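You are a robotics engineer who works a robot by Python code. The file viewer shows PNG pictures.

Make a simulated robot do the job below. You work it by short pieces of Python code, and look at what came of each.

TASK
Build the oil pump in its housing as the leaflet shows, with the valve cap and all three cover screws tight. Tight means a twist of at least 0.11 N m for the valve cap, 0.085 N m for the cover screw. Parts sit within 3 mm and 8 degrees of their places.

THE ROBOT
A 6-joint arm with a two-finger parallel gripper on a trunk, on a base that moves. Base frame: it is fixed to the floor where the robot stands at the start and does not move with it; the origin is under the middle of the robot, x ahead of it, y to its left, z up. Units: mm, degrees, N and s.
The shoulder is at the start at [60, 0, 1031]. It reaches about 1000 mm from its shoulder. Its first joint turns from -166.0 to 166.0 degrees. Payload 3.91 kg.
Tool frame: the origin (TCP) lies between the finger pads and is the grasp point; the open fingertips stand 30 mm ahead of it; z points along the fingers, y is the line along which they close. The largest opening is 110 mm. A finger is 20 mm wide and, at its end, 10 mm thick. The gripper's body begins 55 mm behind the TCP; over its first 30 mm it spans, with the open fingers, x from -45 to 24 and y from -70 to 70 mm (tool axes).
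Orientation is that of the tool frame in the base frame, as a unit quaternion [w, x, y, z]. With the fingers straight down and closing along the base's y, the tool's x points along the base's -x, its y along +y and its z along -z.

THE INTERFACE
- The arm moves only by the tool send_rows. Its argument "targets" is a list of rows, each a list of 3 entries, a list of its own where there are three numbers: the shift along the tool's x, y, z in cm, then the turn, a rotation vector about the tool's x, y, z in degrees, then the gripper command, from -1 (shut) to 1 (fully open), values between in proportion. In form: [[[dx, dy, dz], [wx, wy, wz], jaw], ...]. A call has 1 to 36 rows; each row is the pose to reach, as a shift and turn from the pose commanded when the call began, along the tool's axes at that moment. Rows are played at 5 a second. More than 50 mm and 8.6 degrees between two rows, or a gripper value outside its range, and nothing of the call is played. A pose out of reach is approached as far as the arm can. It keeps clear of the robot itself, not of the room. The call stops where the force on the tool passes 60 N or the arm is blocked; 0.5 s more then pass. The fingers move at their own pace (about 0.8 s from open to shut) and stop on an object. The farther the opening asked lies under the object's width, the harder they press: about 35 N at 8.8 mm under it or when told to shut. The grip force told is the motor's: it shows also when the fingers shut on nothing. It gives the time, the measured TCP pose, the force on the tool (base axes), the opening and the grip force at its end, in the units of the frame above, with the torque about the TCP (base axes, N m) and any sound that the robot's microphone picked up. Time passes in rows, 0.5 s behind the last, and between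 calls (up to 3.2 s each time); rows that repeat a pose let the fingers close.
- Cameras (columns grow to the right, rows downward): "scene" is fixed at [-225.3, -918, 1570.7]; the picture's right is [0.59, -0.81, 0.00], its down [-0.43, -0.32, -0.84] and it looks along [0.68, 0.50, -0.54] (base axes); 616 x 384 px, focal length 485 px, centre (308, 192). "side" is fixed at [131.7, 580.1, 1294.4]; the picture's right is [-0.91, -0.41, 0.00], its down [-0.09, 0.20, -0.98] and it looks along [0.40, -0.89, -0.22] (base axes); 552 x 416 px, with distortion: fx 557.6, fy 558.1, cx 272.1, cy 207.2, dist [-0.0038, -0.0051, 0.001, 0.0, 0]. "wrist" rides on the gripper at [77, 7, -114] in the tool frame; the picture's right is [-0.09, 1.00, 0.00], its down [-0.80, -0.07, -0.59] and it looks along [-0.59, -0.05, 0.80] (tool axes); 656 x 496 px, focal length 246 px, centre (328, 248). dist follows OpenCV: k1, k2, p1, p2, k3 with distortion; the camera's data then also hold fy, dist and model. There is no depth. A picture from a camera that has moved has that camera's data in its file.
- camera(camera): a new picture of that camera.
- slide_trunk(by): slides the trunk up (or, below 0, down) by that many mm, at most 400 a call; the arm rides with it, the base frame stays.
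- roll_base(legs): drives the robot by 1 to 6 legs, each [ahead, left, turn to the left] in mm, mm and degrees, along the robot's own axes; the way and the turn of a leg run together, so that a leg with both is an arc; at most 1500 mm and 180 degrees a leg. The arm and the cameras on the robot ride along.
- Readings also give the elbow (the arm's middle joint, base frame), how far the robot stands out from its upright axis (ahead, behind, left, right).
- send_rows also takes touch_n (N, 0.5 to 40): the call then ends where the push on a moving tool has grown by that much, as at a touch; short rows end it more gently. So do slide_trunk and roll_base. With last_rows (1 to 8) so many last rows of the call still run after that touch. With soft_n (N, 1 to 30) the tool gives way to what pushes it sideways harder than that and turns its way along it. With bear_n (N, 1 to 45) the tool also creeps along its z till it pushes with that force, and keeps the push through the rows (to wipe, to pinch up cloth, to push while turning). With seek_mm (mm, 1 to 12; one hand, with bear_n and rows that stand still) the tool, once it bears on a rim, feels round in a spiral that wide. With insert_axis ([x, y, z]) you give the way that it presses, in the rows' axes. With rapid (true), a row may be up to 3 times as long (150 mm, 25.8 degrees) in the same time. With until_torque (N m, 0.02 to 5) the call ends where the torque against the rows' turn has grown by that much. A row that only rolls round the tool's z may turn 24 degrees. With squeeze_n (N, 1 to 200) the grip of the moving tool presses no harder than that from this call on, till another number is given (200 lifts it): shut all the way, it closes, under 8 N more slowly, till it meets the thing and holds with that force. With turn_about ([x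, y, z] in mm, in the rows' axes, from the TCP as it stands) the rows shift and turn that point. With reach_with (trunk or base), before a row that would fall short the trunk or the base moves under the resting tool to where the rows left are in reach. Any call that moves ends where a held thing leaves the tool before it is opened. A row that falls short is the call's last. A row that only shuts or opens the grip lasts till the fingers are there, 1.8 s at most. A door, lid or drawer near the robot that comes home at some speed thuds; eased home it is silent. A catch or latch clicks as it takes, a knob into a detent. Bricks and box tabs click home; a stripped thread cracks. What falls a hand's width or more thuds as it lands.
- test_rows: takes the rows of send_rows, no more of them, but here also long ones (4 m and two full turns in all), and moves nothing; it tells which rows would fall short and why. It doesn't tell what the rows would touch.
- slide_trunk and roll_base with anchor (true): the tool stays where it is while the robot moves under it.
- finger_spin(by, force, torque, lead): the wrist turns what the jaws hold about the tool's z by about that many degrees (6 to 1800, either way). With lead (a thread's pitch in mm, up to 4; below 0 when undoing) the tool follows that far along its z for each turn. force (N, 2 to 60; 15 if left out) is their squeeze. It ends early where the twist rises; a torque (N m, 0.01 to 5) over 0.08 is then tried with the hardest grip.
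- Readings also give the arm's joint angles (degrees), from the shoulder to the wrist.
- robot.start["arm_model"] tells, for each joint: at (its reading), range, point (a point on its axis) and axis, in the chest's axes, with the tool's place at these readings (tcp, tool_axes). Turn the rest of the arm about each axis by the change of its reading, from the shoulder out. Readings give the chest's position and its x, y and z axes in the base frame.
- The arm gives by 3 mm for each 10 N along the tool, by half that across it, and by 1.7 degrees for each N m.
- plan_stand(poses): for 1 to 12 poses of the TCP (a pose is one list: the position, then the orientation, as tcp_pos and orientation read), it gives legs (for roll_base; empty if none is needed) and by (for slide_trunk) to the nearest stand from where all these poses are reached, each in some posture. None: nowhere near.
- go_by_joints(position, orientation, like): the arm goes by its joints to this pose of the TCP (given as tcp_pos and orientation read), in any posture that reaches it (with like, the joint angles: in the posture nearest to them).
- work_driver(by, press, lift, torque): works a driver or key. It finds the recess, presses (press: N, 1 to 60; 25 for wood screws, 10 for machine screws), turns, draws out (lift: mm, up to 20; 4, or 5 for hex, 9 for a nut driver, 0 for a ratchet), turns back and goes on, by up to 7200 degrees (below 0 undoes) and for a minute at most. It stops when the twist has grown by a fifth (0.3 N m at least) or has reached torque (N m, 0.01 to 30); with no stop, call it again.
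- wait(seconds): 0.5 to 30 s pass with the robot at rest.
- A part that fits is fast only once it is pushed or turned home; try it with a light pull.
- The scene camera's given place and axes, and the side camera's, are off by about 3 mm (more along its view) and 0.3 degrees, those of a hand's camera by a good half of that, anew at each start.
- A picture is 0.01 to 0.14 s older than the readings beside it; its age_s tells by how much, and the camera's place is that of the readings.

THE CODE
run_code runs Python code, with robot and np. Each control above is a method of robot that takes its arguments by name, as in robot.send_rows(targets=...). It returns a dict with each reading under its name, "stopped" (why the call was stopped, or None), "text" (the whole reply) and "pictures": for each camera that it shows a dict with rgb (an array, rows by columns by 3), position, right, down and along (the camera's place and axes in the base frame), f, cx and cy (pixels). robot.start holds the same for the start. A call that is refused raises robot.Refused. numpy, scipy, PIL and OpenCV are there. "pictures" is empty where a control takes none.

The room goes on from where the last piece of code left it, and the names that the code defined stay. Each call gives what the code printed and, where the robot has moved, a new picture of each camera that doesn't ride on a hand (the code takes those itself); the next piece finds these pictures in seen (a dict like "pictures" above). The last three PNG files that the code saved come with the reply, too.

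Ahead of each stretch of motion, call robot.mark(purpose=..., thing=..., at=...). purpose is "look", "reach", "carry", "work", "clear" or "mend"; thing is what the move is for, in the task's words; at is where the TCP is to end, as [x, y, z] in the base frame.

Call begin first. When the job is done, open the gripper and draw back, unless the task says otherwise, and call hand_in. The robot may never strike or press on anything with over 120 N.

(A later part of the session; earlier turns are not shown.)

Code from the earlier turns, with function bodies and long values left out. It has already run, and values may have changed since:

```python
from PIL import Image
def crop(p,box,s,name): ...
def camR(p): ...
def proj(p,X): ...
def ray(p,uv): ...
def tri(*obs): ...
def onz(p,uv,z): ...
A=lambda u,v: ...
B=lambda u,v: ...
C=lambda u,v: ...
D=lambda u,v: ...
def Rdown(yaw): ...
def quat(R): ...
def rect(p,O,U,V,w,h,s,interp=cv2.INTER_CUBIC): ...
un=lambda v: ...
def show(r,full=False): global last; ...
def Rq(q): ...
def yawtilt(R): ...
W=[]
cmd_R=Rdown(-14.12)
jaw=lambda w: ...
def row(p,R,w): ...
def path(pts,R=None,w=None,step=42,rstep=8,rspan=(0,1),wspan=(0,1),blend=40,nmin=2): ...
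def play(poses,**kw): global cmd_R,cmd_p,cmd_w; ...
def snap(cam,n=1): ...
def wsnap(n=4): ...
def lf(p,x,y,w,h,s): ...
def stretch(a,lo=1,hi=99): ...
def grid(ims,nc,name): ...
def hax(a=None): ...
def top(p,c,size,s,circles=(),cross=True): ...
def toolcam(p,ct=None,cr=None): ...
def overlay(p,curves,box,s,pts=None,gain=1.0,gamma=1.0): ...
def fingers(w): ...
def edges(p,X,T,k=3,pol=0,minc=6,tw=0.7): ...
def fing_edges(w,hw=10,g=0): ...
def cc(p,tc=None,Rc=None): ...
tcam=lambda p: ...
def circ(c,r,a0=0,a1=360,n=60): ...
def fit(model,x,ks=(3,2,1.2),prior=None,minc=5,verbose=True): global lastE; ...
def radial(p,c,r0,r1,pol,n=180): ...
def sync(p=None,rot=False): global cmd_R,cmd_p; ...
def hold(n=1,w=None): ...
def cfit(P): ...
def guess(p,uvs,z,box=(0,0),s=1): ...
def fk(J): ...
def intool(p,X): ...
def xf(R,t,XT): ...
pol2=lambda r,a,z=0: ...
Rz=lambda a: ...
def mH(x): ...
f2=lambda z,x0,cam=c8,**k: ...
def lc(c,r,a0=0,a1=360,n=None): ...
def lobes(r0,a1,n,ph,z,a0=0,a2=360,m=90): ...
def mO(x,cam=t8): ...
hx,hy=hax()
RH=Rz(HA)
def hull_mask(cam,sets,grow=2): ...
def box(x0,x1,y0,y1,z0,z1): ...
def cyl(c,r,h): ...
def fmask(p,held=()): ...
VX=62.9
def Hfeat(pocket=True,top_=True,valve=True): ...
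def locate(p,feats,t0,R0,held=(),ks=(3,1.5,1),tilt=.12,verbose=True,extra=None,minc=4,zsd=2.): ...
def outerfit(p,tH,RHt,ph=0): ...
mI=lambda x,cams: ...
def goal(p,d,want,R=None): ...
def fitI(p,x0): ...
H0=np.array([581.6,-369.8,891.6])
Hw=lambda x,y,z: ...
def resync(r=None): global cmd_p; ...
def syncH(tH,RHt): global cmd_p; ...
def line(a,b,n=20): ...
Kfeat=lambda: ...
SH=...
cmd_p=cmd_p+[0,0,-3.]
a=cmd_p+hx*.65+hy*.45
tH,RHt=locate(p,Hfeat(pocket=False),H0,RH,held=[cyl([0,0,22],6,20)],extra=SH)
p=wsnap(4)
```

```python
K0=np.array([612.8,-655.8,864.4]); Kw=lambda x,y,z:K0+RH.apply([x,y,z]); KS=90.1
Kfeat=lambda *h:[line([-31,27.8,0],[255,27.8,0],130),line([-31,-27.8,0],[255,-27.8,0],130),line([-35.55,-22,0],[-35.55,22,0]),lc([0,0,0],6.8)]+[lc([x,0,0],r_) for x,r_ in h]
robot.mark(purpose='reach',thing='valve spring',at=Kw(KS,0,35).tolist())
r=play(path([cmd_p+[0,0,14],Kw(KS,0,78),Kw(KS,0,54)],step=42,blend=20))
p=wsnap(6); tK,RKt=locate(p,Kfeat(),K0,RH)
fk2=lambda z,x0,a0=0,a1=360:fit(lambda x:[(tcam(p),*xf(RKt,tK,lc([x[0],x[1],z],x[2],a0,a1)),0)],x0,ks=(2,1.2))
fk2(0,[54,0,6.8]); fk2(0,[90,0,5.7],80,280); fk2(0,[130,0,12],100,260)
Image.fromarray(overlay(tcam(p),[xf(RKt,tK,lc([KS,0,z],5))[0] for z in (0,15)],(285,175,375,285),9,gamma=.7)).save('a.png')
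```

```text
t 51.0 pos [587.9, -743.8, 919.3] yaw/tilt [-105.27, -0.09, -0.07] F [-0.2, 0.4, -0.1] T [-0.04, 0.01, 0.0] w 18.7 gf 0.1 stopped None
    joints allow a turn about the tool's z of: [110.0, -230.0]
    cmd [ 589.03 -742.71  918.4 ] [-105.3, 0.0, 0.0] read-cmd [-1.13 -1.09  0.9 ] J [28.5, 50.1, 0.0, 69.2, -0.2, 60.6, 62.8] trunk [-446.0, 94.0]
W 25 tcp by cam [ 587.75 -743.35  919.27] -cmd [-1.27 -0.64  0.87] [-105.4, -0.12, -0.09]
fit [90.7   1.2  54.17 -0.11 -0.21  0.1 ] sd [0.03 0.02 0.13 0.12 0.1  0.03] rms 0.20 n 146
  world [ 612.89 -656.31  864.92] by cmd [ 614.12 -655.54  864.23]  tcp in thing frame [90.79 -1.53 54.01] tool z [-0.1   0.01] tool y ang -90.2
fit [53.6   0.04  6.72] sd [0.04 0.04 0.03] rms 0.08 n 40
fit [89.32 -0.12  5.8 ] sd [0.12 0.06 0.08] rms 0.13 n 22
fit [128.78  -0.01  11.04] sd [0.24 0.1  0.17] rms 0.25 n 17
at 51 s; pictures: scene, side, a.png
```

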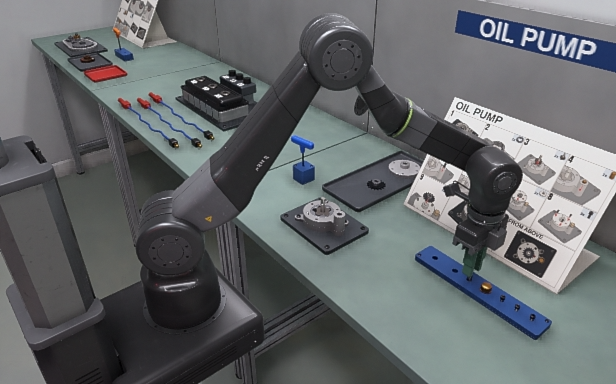

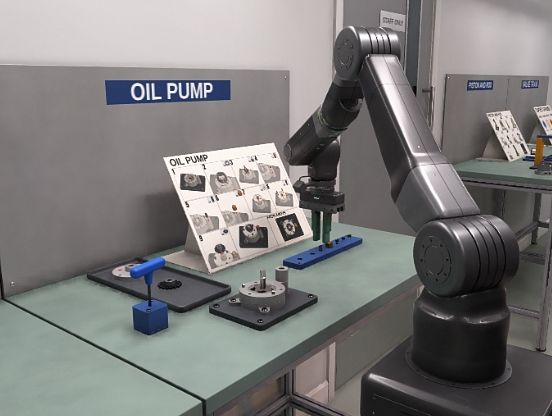

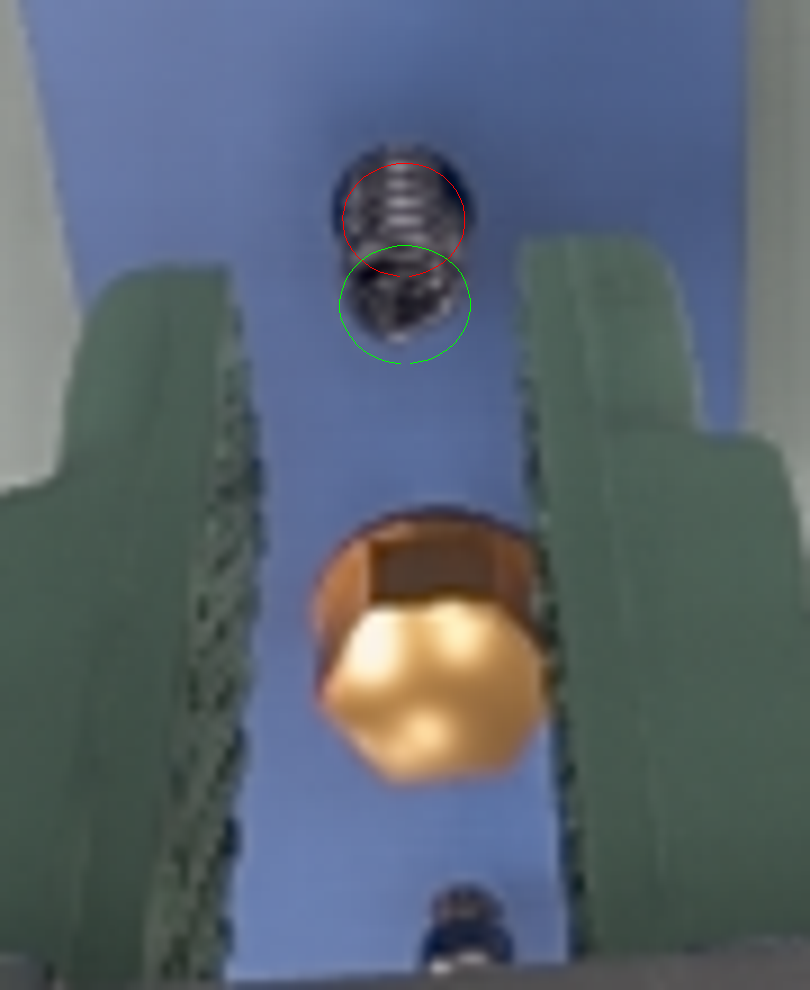

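```python
KS=89.3;KP=53.6
tgt=goal(p,tK+RKt.apply([KS,-.2,0]),[0,0,35]); print(tgt)
r=play(path([tgt+[0,0,11],tgt],step=12,blend=8),touch_n=4)
p=wsnap(4); tK,RKt=locate(p,Kfeat((KP,6.72)),K0,RH); d=tK+RKt.apply([KS,0,0]); print(d); pg=p
Image.fromarray(overlay(tcam(p),[xf(RKt,tK,lc([KS,0,z],5))[0] for z in (0,13.5)],(295,175,370,250),9,gamma=.7)).save('b.png')
if r['stopped'] is None and np.abs(d[:2]).max()<1.5:
    a=cmd_p+p['Rc'].apply([0,d[1],0])*.8
    r=play([(a,cmd_R,0)]*2 if abs(d[1])>.5 else hold(1,0),squeeze_n=10)
    if r['grip_width']>12: r=play(hold(2))
    pg=wsnap(4)
    tgt=Hw(VX,0,25+43+7)-cmd_R.apply([d[0],0,0])
    robot.mark(purpose='carry',thing='valve spring',at=Hw(VX,0,25+32).tolist())
    if 6<r['grip_width']<12:
        r=play(path([cmd_p+[0,0,60],tgt+[0,0,14],tgt],step=42,blend=30))
        p=wsnap(6)
        tH,RHt=locate(p,Hfeat(pocket=False),H0,RH,held=[cyl([0,0,22],6,22)],extra=SH); E1=lastE
        print('bore in tool',tH+RHt.apply([VX,0,25]))
        grid([overlay(tcam(q),[lc([0,0,z],5)[0] for z in (21.5,43)],(295,175,370,250),9,gamma=.7) for q in (pg,p)],2,'a.png')
        sd=snap('side',4); sc=snap('scene',4); grid([overlay(sd,[],(262,235,302,280),14),overlay(sc,[],(320,182,360,227),14)],2,'c.png')
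```

```text
[ 590.55 -741.79  899.38]
t 52.1 pos [589.0, -741.7, 899.2] yaw/tilt [-105.27, -0.16, 0.02] F [0.2, -0.4, -0.1] T [0.01, 0.0, 0.0] w 18.7 gf 0.1 stopped None
    joints allow a turn about the tool's z of: [110.0, -230.0]
    cmd [ 590.55 -741.79  899.38] [-105.3, 0.0, 0.0] read-cmd [-1.55  0.09 -0.18] J [28.3, 51.7, 0.0, 69.7, -0.2, 58.6, 63.0] trunk [-446.0, 94.0]
W 26 tcp by cam [ 590.32 -742.12  900.  ] -cmd [-0.23 -0.34  0.62] [-105.39, -0.2, 0.08]
fit [89.17 -0.22 34.82 -0.17 -0.1   0.06] sd [0.02 0.02 0.1  0.11 0.1  0.03] rms 0.18 n 180
  world [ 613.66 -656.05  865.21] by cmd [ 613.87 -655.72  864.56]  tcp in thing frame [89.24  0.01 34.64] tool z [-0.12 -0.04] tool y ang -90.15
[-0.13  0.02 34.64]
t 53.6 pos [589.2, -741.8, 899.5] yaw/tilt [-105.27, -0.16, 0.02] F [0.2, 0.4, -0.5] T [0.01, -0.04, 0.01] w 8.9 gf 18.3 stopped None
    mean force: [-0.08, -0.11, 0.2] | joints allow a turn about the tool's z of: [110.0, -230.0]
    cmd [ 590.55 -741.79  899.38] [-105.3, 0.0, 0.0] read-cmd [-1.35 -0.01  0.12] J [28.3, 51.7, 0.0, 69.7, -0.1, 58.7, 62.9] trunk [-446.0, 94.0]
W 27 tcp by cam [ 590.55 -742.16  900.35] -cmd [-0.01 -0.37  0.97] [-105.37, -0.2, 0.12]
t 56.4 pos [563.4, -428.9, 967.8] yaw/tilt [-105.27, -0.25, -0.05] F [-0.6, -0.1, -0.2] T [0.02, 0.01, -0.01] w 8.9 gf 18.3 stopped None
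    joints allow a turn about the tool's z of: [70.0, -260.0]
    cmd [ 565.04 -430.34  966.6 ] [-105.3, 0.0, 0.0] read-cmd [-1.64  1.44  1.2 ] J [-3.7, 25.1, 0.0, 104.4, -0.1, 50.7, 95.0] trunk [-446.0, 94.0]
W 28 tcp by cam [ 563.2  -429.62  968.2 ] -cmd [-1.83  0.72  1.6 ] [-105.26, -0.19, -0.09]
fit [62.59  1.67 76.62  0.   -0.07  0.06] sd [0.02 0.02 0.06 0.08 0.1  0.04] rms 0.16 n 190
  world [ 581.03 -369.79  891.43] by cmd [ 583.16 -370.41  889.98]  tcp in thing frame [62.5  -1.47 76.7 ] tool z [ 0.07 -0.16] tool y ang -90.02
bore in tool [-0.34  1.62 51.7 ]
at 56 s; pictures: scene, side, b.png, a.png, c.png
```

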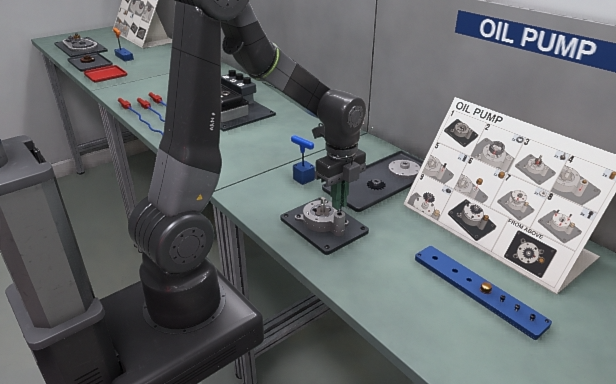

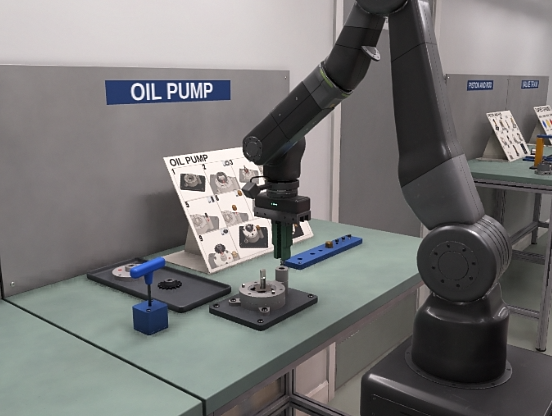

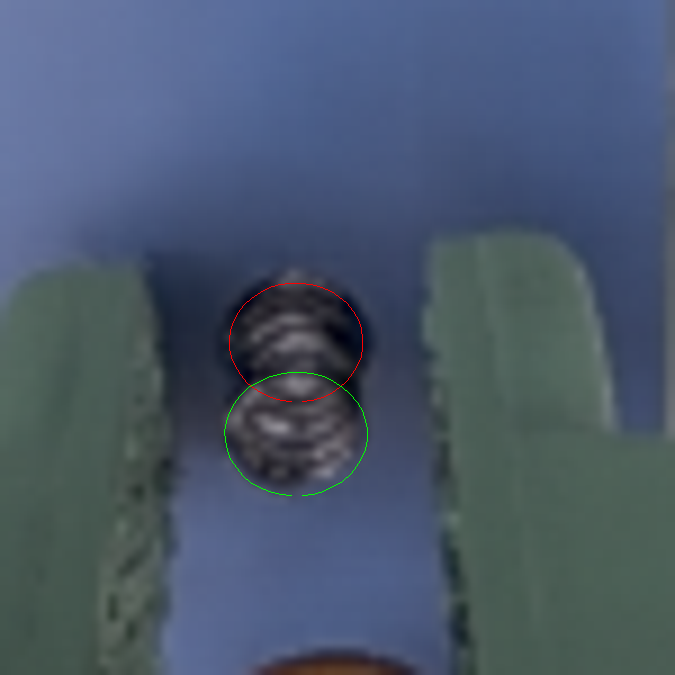

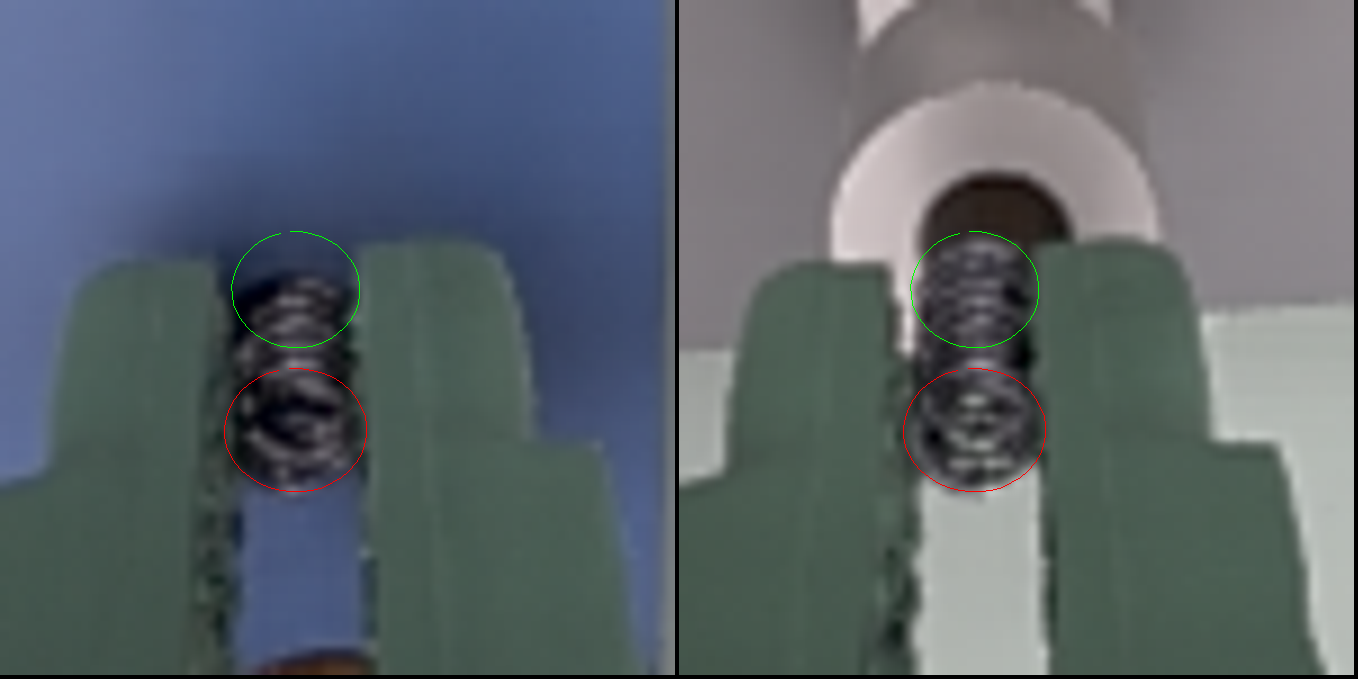

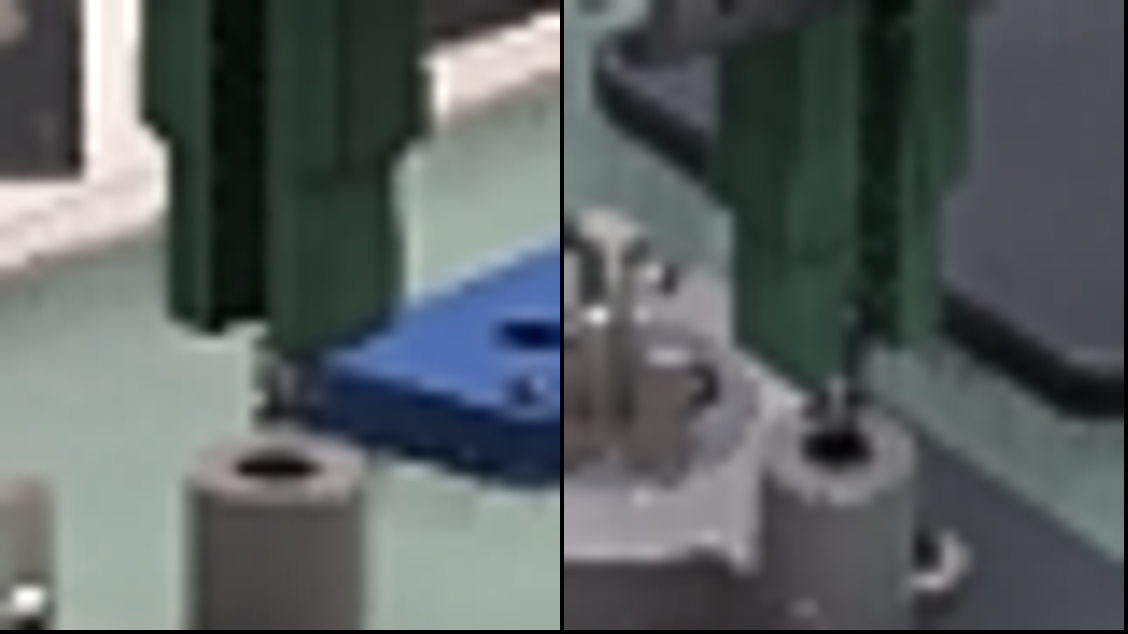

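```python
a=cmd_p+hx*.3+hy*1.5
r=play([(a+[0,0,-z],cmd_R,0) for z in (2,5,7.5,10,13,16,18,19.5)],touch_n=3)
p=wsnap(4)
tH,RHt=locate(p,Hfeat(pocket=False),H0,RH,held=[cyl([0,0,22],6,20)],extra=SH); b=tH+RHt.apply([VX,0,25])
print('bore in tool',b)
if b[2]<35:
    robot.mark(purpose='clear',thing='valve spring',at=cmd_p.tolist())
    r=play(hold(1,28)); wsnap(4)
grid([overlay(tcam(q),[],(295,175,370,250),9,gamma=.6) for q in W[-2:]],2,'a.png')
```

```text
t 58.8 pos [567.3, -431.0, 946.8] yaw/tilt [-105.27, -0.16, 0.02] F [-0.8, 0.4, -0.2] T [0.0, 0.01, 0.0] w 8.9 gf 18.4 stopped None
    joints allow a turn about the tool's z of: [70.0, -260.0]
    cmd [ 566.4  -431.03  947.1 ] [-105.3, 0.0, 0.0] read-cmd [ 0.9   0.03 -0.3 ] J [-3.6, 27.8, 0.0, 105.1, 0.0, 47.3, 94.7] trunk [-446.0, 94.0]
W 29 tcp by cam [ 565.6  -430.11  947.08] -cmd [-0.8   0.92 -0.02] [-105.31, -0.26, -0.04]
fit [63.07 -0.84 55.62 -0.03 -0.06  0.02] sd [0.02 0.02 0.06 0.1  0.1  0.04] rms 0.16 n 163
  world [ 581.19 -369.1   891.34] by cmd [ 582.23 -369.97  891.48]  tcp in thing frame [63.02  1.02 55.67] tool z [ 0.05 -0.21] tool y ang -90.03
bore in tool [ 0.14 -0.9  30.67]
t 59.6 pos [567.4, -431.4, 946.9] yaw/tilt [-105.27, -0.16, 0.02] F [0.2, -0.4, 0.5] T [-0.01, 0.01, 0.0] w 27.8 gf 0.0 stopped None
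    mean force: [-0.17, 0.11, -0.45] | joints allow a turn about the tool's z of: [70.0, -260.0]
    cmd [ 566.4  -431.03  947.1 ] [-105.3, 0.0, 0.0] read-cmd [ 1.   -0.37 -0.2 ] J [-3.5, 27.8, 0.0, 105.1, 0.0, 47.4, 94.7] trunk [-446.0, 94.0]
W 30 tcp by cam [ 565.72 -430.45  947.16] -cmd [-0.68  0.58  0.06] [-105.32, -0.29, -0.02]
at 60 s; pictures: scene, side, a.png
```

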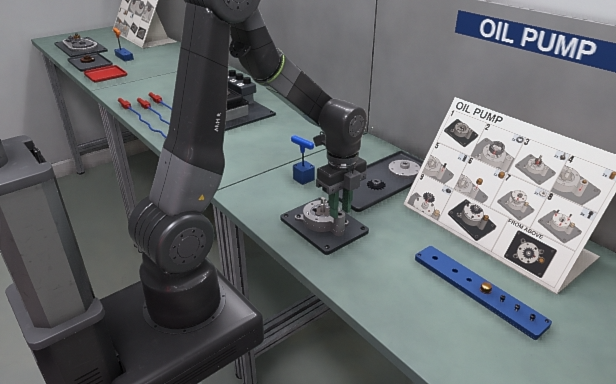

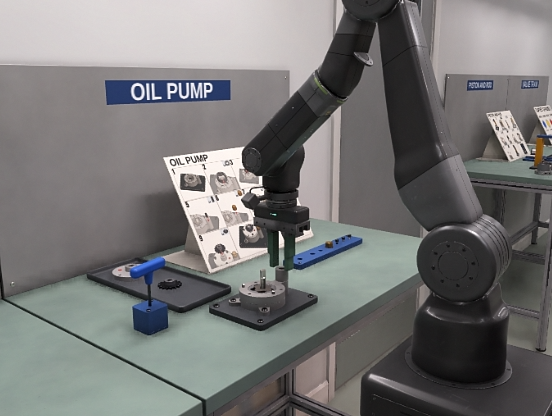

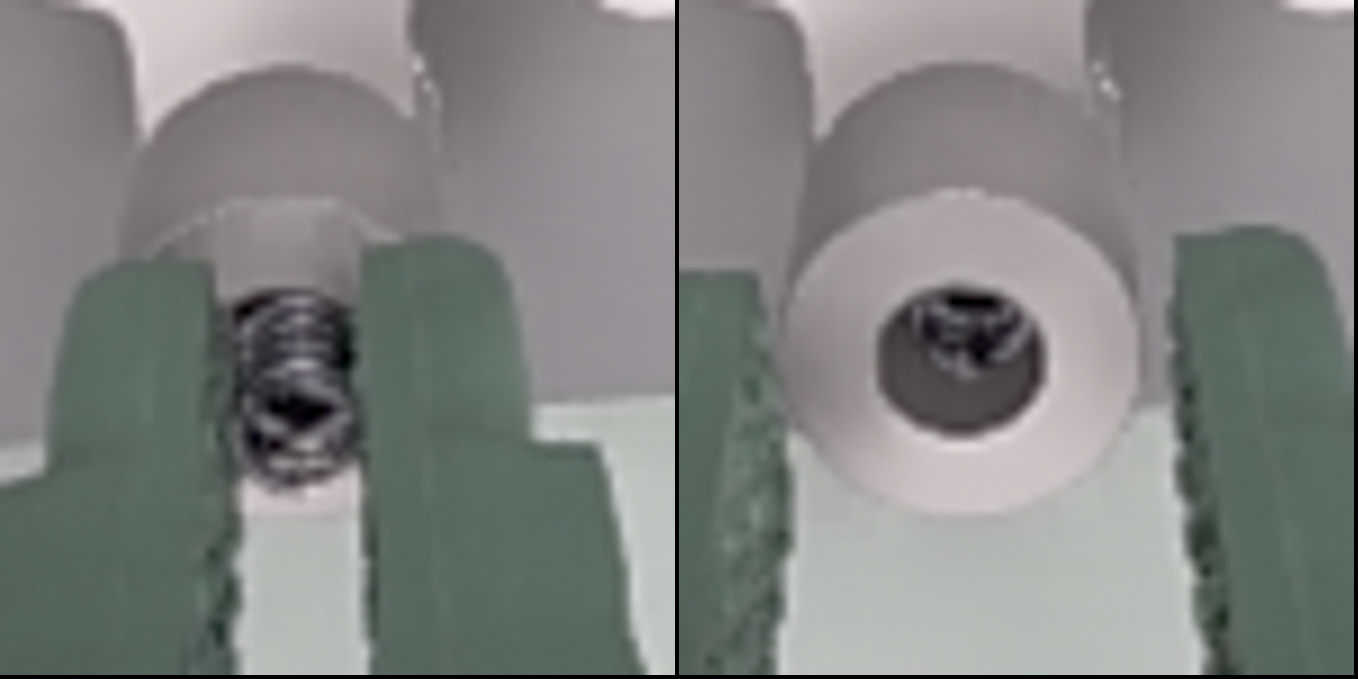

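```python
q=W[25]; tK,RKt=locate(q,Kfeat((KP,6.72)),K0,RH,verbose=False)
def hexa(c,af,ang,n=5,sides=range(6)):
    R_=af/np.sqrt(3); out=[]
    for k in sides:
        a=np.asarray(c)+pol2(R_,ang+60*k-30); b=np.asarray(c)+pol2(R_,ang+60*k+30); out.append(line(a+(b-a)*.2,a+(b-a)*.8,n))
    return np.concatenate([o[0] for o in out]),np.concatenate([o[1] for o in out])
mC=lambda x:[(tcam(q),*xf(RKt,tK,f),0) for f in (hexa([x[0],x[1],x[2]],x[3],x[4]),lc([x[0],x[1],0],x[5],115,255))]
xc=fit(mC,[129.5,0,14,19,0,11.7],ks=(2,1.2))
Image.fromarray(overlay(tcam(q),[m[1] for m in mC(xc)],(305,220,360,275),12,gamma=.8)).save('b.png')
KC=xc[0]
robot.mark(purpose='reach',thing='valve cap',at=Kw(KC,0,34).tolist())
r=play(path([cmd_p+[0,0,14],Kw(KC,0,78),Kw(KC,0,53)],R=-75.3+xc[4],step=42,blend=20,rspan=(.05,.95)))
p=wsnap(6); tK,RKt=locate(p,Kfeat((KP,6.72),(KS,5.8)),K0,RH); q=p
mC=lambda x:[(tcam(q),*xf(RKt,tK,f),0) for f in (hexa([x[0],x[1],x[2]],x[3],x[4]),lc([x[0],x[1],0],x[5],135,285))]
xc2=fit(mC,xc,ks=(2,1.2))
Image.fromarray(overlay(tcam(p),[m[1] for m in mC(xc2)],(285,160,385,285),8,gamma=.7)).save('a.png')
```

```text
fit [128.8   -0.19  13.13  18.78   1.27  11.09] sd [0.29 0.06 0.39 0.11 1.25 0.23] rms 0.19 n 41
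t 63.2 pos [579.0, -779.3, 918.0] yaw/tilt [-74.15, 0.14, 0.18] F [0.2, 0.7, -0.4] T [-0.02, 0.03, 0.02] w 27.8 gf 0.0 stopped None
    joints allow a turn about the tool's z of: [140.0, -200.0]
    cmd [ 578.81 -780.03  917.4 ] [-74.03, 0.0, 0.0] read-cmd [0.19 0.73 0.6 ] J [31.6, 52.6, 0.0, 64.3, 0.1, 63.0, 28.4] trunk [-446.0, 94.0]
W 31 tcp by cam [ 578.73 -778.22  917.9 ] -cmd [-0.08  1.82  0.5 ] [-74.1, 0.13, 0.03]
fit [109.07  65.75  52.83   0.07  -0.39  -0.17] sd [0.04 0.05 0.17 0.11 0.09 0.03] rms 0.23 n 206
  world [ 612.21 -655.28  865.2 ] by cmd [ 612.01 -657.08  864.57]  tcp in thing frame [127.76   0.59  51.83] tool z [-0.45  0.06] tool y ang -58.63
fit [128.71   0.14  13.41  18.87   0.56  11.21] sd [0.17 0.1  0.39 0.09 0.96 0.14] rms 0.14 n 46
at 63 s; pictures: scene, side, b.png, a.png
```

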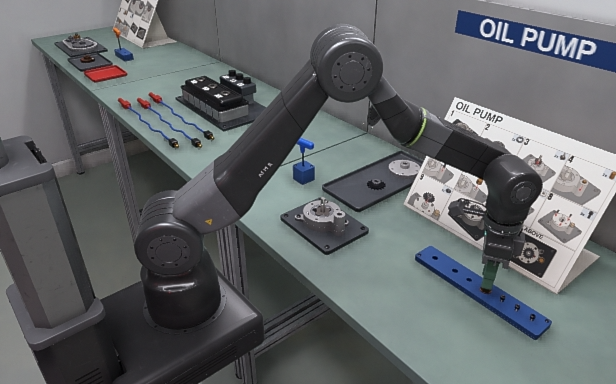

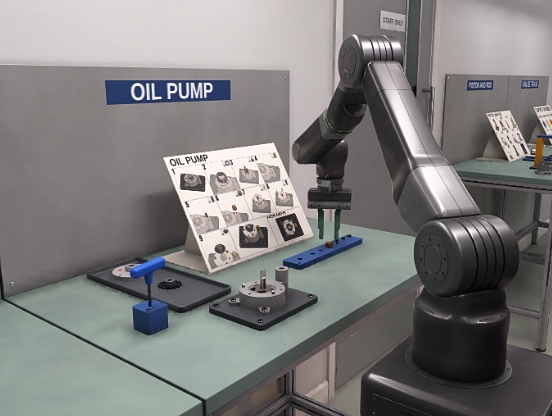

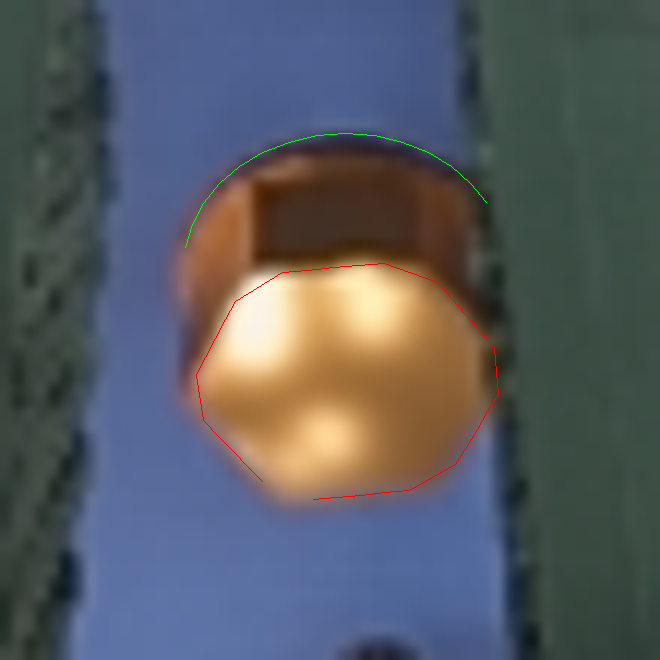

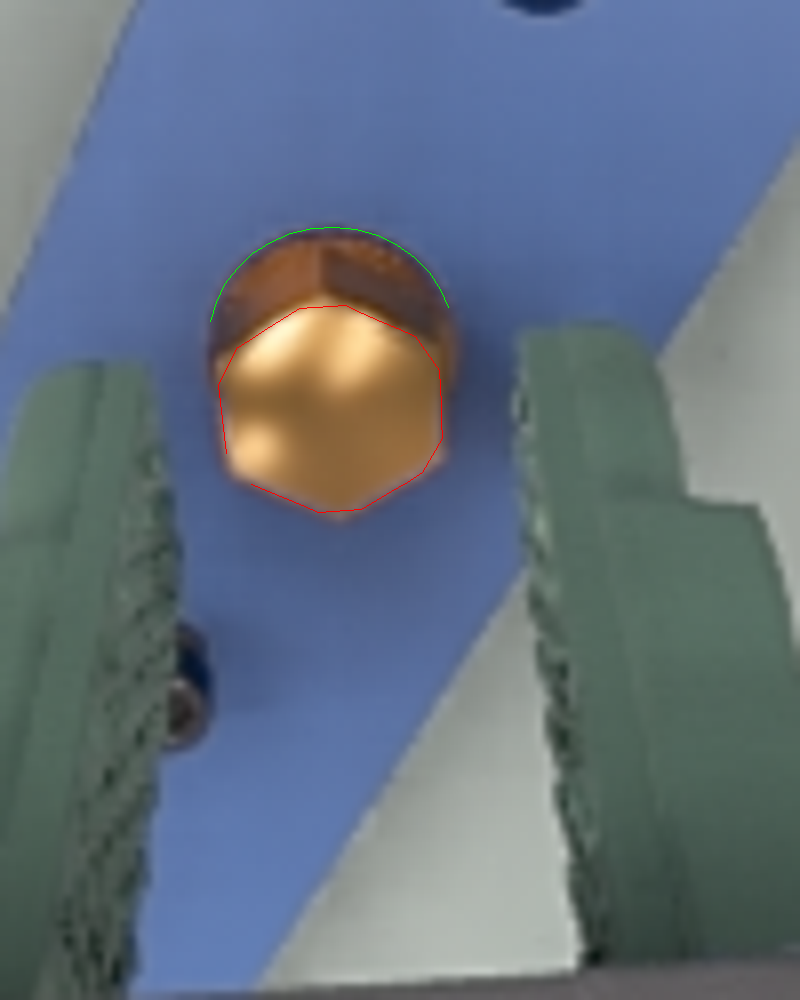

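```python
KC=128.75
tgt=goal(p,tK+RKt.apply([KC,0.1,0]),[0,0,34.3]); print(tgt)
r=play(path([tgt+[0,0,10],tgt],R=-74.7,step=12,blend=8,rspan=(0,.5)),touch_n=4)
p=wsnap(4); tK,RKt=locate(p,Kfeat((KP,6.72),(KS,5.8)),K0,RH); d=tK+RKt.apply([KC,0,0]); print(d); pg=p
def fitC(p,x0,zs=.3):
    return fit(lambda x:[(tcam(p),*f,0) for f in (hexa(x[:3]-[0,0,13.4],18.87,x[3],7,(0,2,3,5)),lc(x[:3],11.2,-50,50,14))],x0,ks=(1.5,1.2),prior=lambda x:[(x[2]-x0[2])/zs])
xcap=fitC(p,np.r_[d,30])
Image.fromarray(overlay(tcam(p),[],(295,175,370,250),9,gamma=.7,pts=lastE)).save('b.png')
```

```text
[ 578.05 -781.21  899.88]
t 64.3 pos [578.2, -781.2, 899.5] yaw/tilt [-74.63, 0.05, 0.25] F [-0.4, 0.8, -0.8] T [0.01, -0.01, 0.01] w 27.8 gf 0.0 stopped None
    joints allow a turn about the tool's z of: [140.0, -200.0]
    cmd [ 578.05 -781.21  899.88] [-74.7, 0.0, 0.0] read-cmd [ 0.15  0.01 -0.38] J [31.8, 54.1, 0.0, 64.6, 0.1, 61.3, 28.7] trunk [-446.0, 94.0]
W 32 tcp by cam [ 578.04 -780.55  899.85] -cmd [-0.    0.66 -0.02] [-74.61, -0.07, 0.17]
fit [111.03  65.98  35.73   0.05  -0.29  -0.17] sd [0.03 0.05 0.15 0.11 0.1  0.04] rms 0.21 n 184
  world [ 612.15 -655.89  864.45] by cmd [ 612.39 -656.71  864.14]  tcp in thing frame [129.42   0.41  34.74] tool z [-0.44 -0.16] tool y ang -59.14
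[ 0.51 -0.06 34.74]
fit [ 0.3   0.22 34.77 29.98] sd [0.14 0.07 0.25 1.02] rms 0.25 n 41
at 64 s; pictures: scene, side, b.png
```

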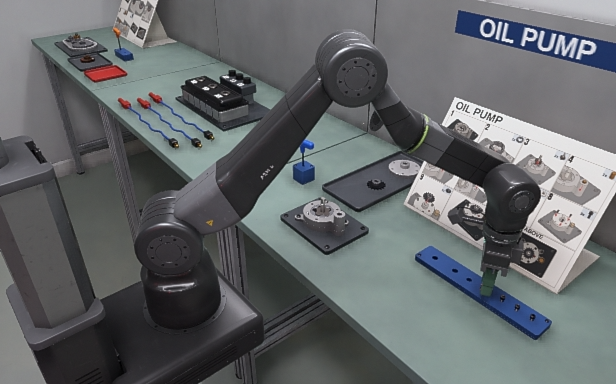

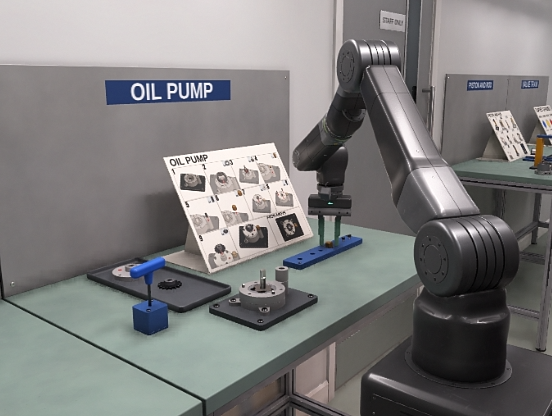

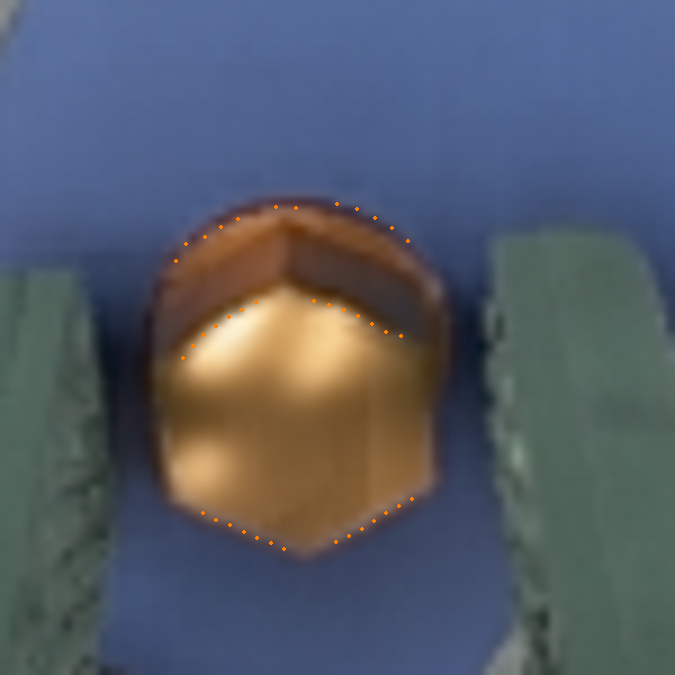

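```python
r=play(hold(1,0),squeeze_n=20)
pg=wsnap(4); xcap=fitC(pg,xcap)
tgt=Hw(VX,0,25+43+6)-Rdown(-15.3).apply([xcap[0],0,0])
robot.mark(purpose='carry',thing='valve cap',at=Hw(VX,0,25+40).tolist())
if 16<r['grip_width']<20:
    r=play(path([cmd_p+[0,0,60],tgt+[0,0,14],tgt],R=-15.3,step=42,blend=30,rspan=(.1,.95)))
    p=wsnap(6); xcap=fitC(p,xcap)
    tH,RHt=locate(p,Hfeat(pocket=False),H0,RH,held=[cyl([0,0,21],11.5,14),cyl([0,0,35],6,8)],extra=SH); E1=lastE
    print('bore in tool',tH+RHt.apply([VX,0,25]))
    Image.fromarray(overlay(tcam(p),[],(285,110,485,260),5,gamma=.8,pts=E1)).save('a.png')
    sd=snap('side',4); sc=snap('scene',4); grid([overlay(sd,[],(262,235,302,280),14),overlay(sc,[],(320,182,360,227),14)],2,'c.png')
```

```text
t 65.6 pos [578.2, -780.9, 899.3] yaw/tilt [-74.63, 0.05, 0.25] F [0.3, 0.8, -0.2] T [0.03, 0.01, 0.0] w 20.8 gf 20.7 stopped None
    mean force: [0.13, -0.14, 0.03] | joints allow a turn about the tool's z of: [140.0, -200.0]
    cmd [ 578.05 -781.21  899.88] [-74.7, 0.0, 0.0] read-cmd [ 0.15  0.31 -0.58] J [31.8, 54.1, 0.0, 64.6, 0.2, 61.2, 28.6] trunk [-446.0, 94.0]
W 33 tcp by cam [ 578.05 -780.31  899.64] -cmd [ 0.    0.9  -0.24] [-74.6, -0.03, 0.19]
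fit [ 0.27  0.25 34.47 30.54] sd [0.14 0.07 0.25 1.08] rms 0.19 n 40
at 66 s; pictures: scene, side
```

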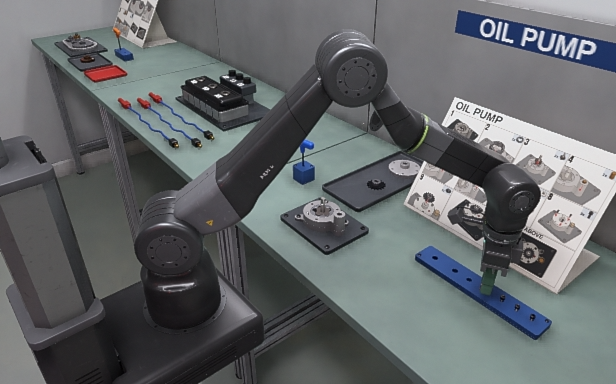

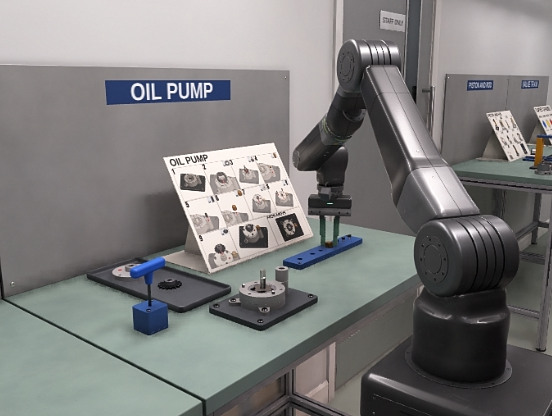

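```python
grid([overlay(tcam(q),[],(295,175,370,250),9,gamma=.7) for q in W[-2:]],2,'a.png')
sd=snap('side',4); sc=snap('scene',4); grid([overlay(sd,[],(312,222,352,262),14),overlay(sc,[],(467,262,507,302),14)],2,'c.png')
```

```text
at 66 s; pictures: a.png, c.png
```

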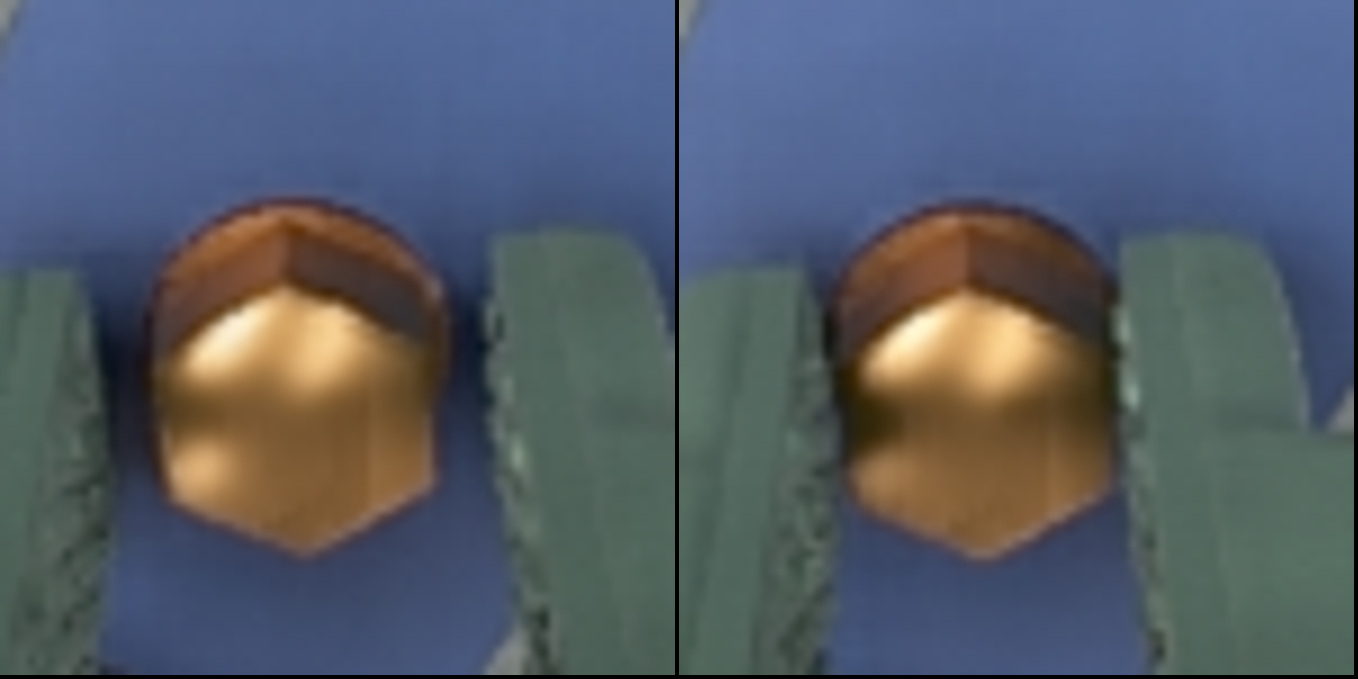

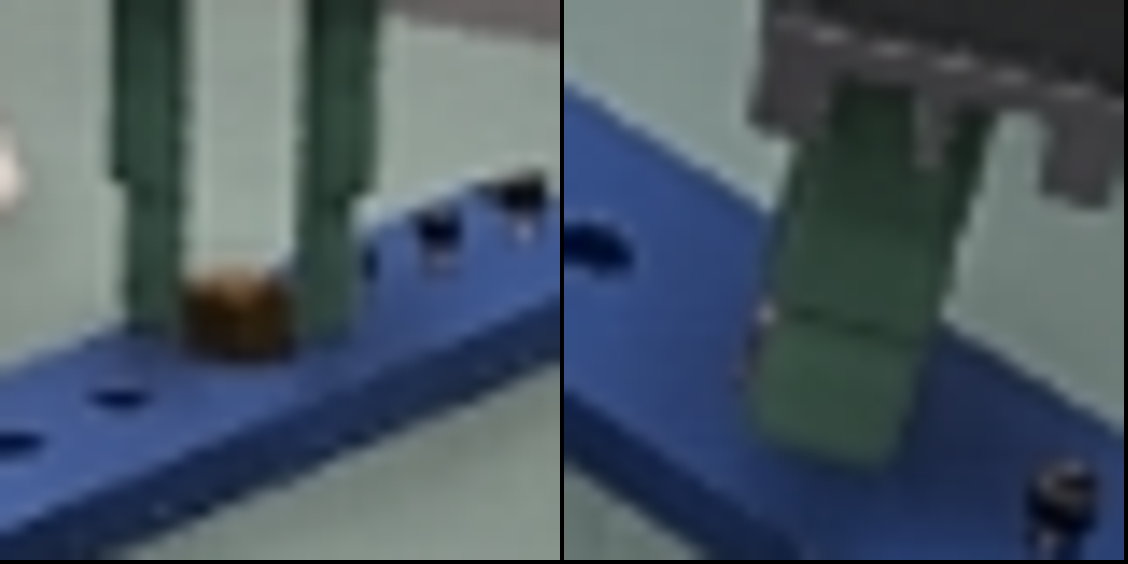

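```python
r=play(path([cmd_p+[0,0,60],tgt+[0,0,14],tgt],R=-15.3,step=42,blend=30,rspan=(.1,.95)))
p=wsnap(6); xcap=fitC(p,xcap)
tH,RHt=locate(p,Hfeat(pocket=False),H0,RH,held=[cyl([0,0,21],11.5,14),cyl([0,0,35],6,8)],extra=SH); E1=lastE
print('bore in tool',tH+RHt.apply([VX,0,25]))
Image.fromarray(overlay(tcam(p),[],(285,110,485,260),5,gamma=.8,pts=E1)).save('a.png')
sd=snap('side',4); sc=snap('scene',4); grid([overlay(sd,[],(262,235,302,280),14),overlay(sc,[],(320,182,360,227),14)],2,'c.png')
```

```text
t 69.4 pos [564.7, -431.7, 964.9] yaw/tilt [-15.29, 0.02, 0.11] F [-0.6, -0.3, -0.5] T [0.0, -0.01, -0.01] w 20.8 gf 20.2 stopped None
    joints allow a turn about the tool's z of: [160.0, -170.0]
    cmd [ 565.26 -430.54  965.6 ] [-15.3, 0.0, 0.0] read-cmd [-0.56 -1.16 -0.7 ] J [-3.4, 25.6, 0.0, 104.3, 0.2, 50.2, 4.5] trunk [-446.0, 94.0]
W 34 tcp by cam [ 565.82 -431.43  965.1 ] -cmd [ 0.55 -0.89 -0.5 ] [-15.37, -0.04, 0.11]
fit [ 0.31  0.23 34.62 30.6 ] sd [0.15 0.08 0.25 1.02] rms 0.22 n 34
fit [ 0.57 63.56 73.19  0.1   0.06 -0.11] sd [0.04 0.05 0.12 0.08 0.08 0.05] rms 0.17 n 162
  world [ 582.06 -369.84  892.02] by cmd [ 581.48 -369.08  892.41]  tcp in thing frame [63.61  0.83 73.15] tool z [-0.03 -0.17] tool y ang 0.04
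bore in tool [ 0.69  0.68 48.15]
at 69 s; pictures: scene, side, a.png, c.png
```

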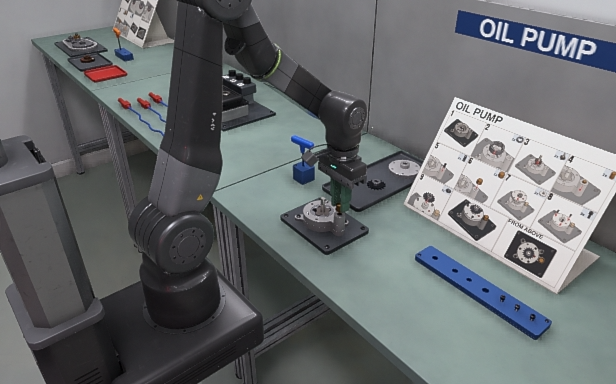

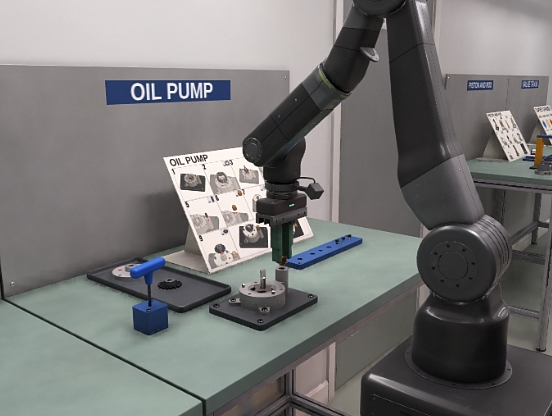

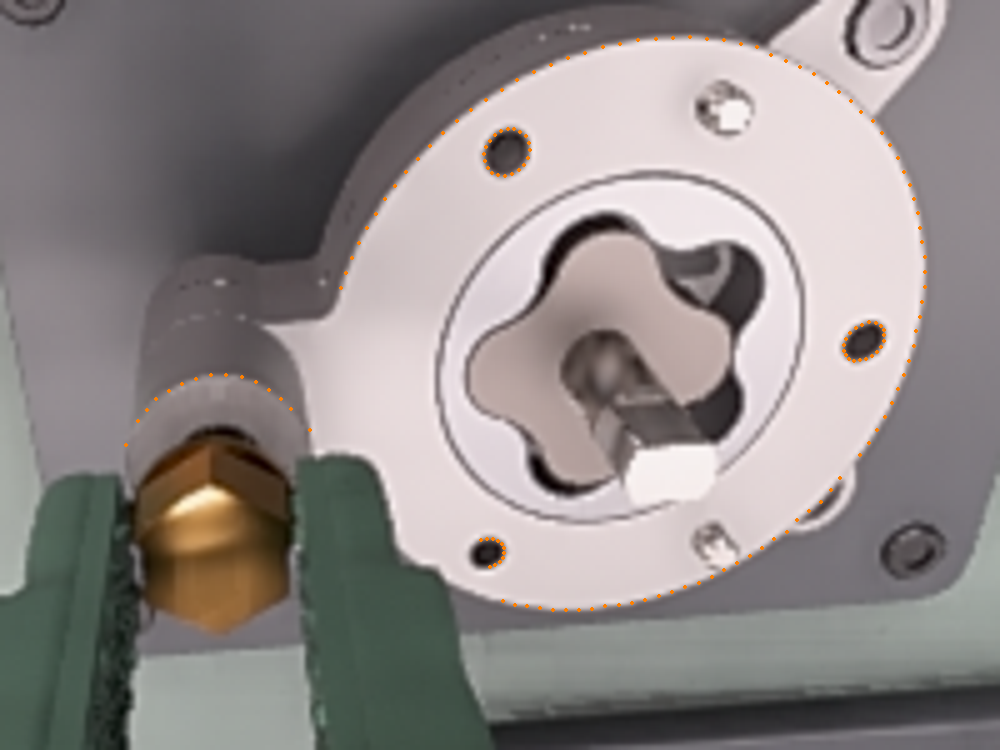

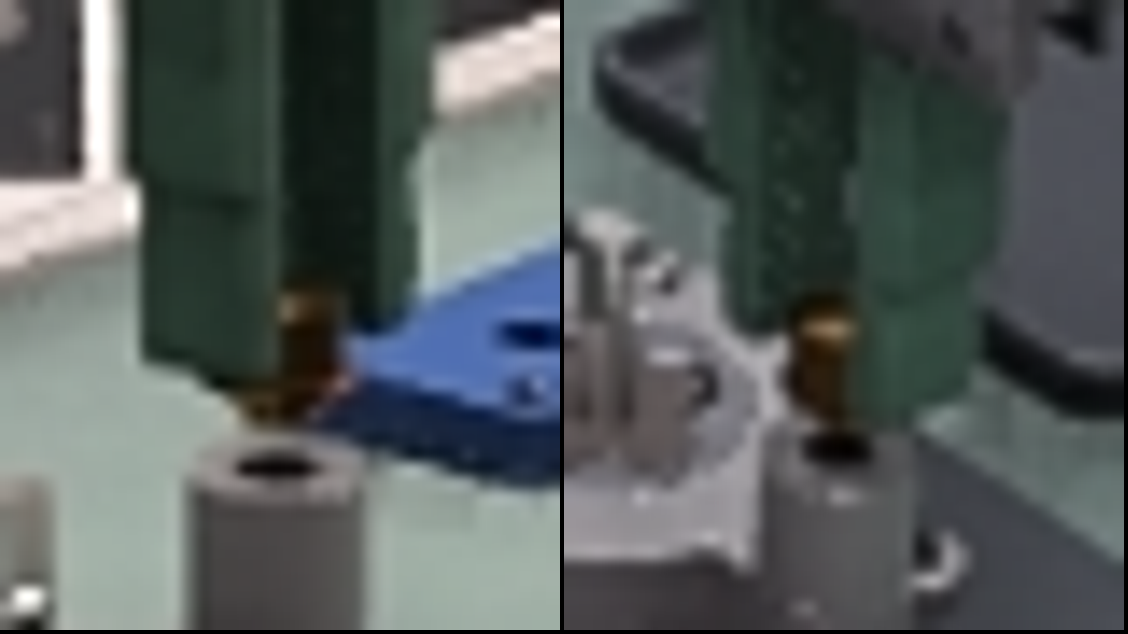

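```python
a=cmd_p+cmd_R.apply([.35,.5,0]); z0=cmd_p[2]; b0=48.15
r=play([(a+[0,0,-z],cmd_R,0) for z in (2,4.5,6.5,8,9.5,11,12.5,14,15)],touch_n=3)
p=wsnap(4); xcap=fitC(p,xcap)
CAPH=[cyl([0,0,21],11.5,14)]
tH,RHt=locate(p,Hfeat(pocket=False),H0,RH,held=CAPH,extra=SH); b=tH+RHt.apply([VX,0,25])
print('bore in tool',b)
if r['stopped']: cmd_p[2]=z0-(b0-b[2])-.3
Image.fromarray(overlay(tcam(p),[],(295,175,370,250),9,gamma=.7)).save('a.png')
sd=snap('side',4); sc=snap('scene',4); grid([overlay(sd,[],(262,235,302,280),14),overlay(sc,[],(320,182,360,227),14)],2,'c.png')
```

```text
t 71.0 pos [566.1, -429.1, 957.4] yaw/tilt [-15.29, 0.0, 0.0] F [-0.2, -2.0, -1.9] T [-0.08, -0.04, 0.01] w 20.8 gf 20.6 stopped stopped in row 5: the force on the tool changed by as much as was asked; the commanded pose now lies on the row's line, as far along as the tool got
    joints allow a turn about the tool's z of: [160.0, -170.0] | stopped in row 5: the force on the tool changed by as much as was asked; the commanded pose now lies on the row's line, as far along as the tool got
    cmd [ 565.06 -429.97  950.6 ] [-15.3, 0.0, 0.0] read-cmd [1.04 0.87 6.8 ] J [-3.6, 26.3, 0.0, 104.9, 0.0, 48.8, 4.8] trunk [-446.0, 94.0]
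W 35 tcp by cam [ 565.92 -430.11  957.87] -cmd [ 0.86 -0.14  7.27] [-15.39, -0.03, -0.01]
fit [ 0.08  0.16 35.   30.77] sd [0.15 0.08 0.25 1.09] rms 0.25 n 40
fit [-0.43 62.85 65.97  0.16  0.11 -0.09] sd [0.04 0.05 0.12 0.08 0.08 0.05] rms 0.18 n 154
  world [ 582.98 -369.64  891.87] by cmd [ 582.06 -369.46  884.63]  tcp in thing frame [62.71 -0.22 66.12] tool z [ 0.13 -0.19] tool y ang 0.0
bore in tool [-0.35 -0.1  41.11]
at 71 s; pictures: scene, side, a.png, c.png
```

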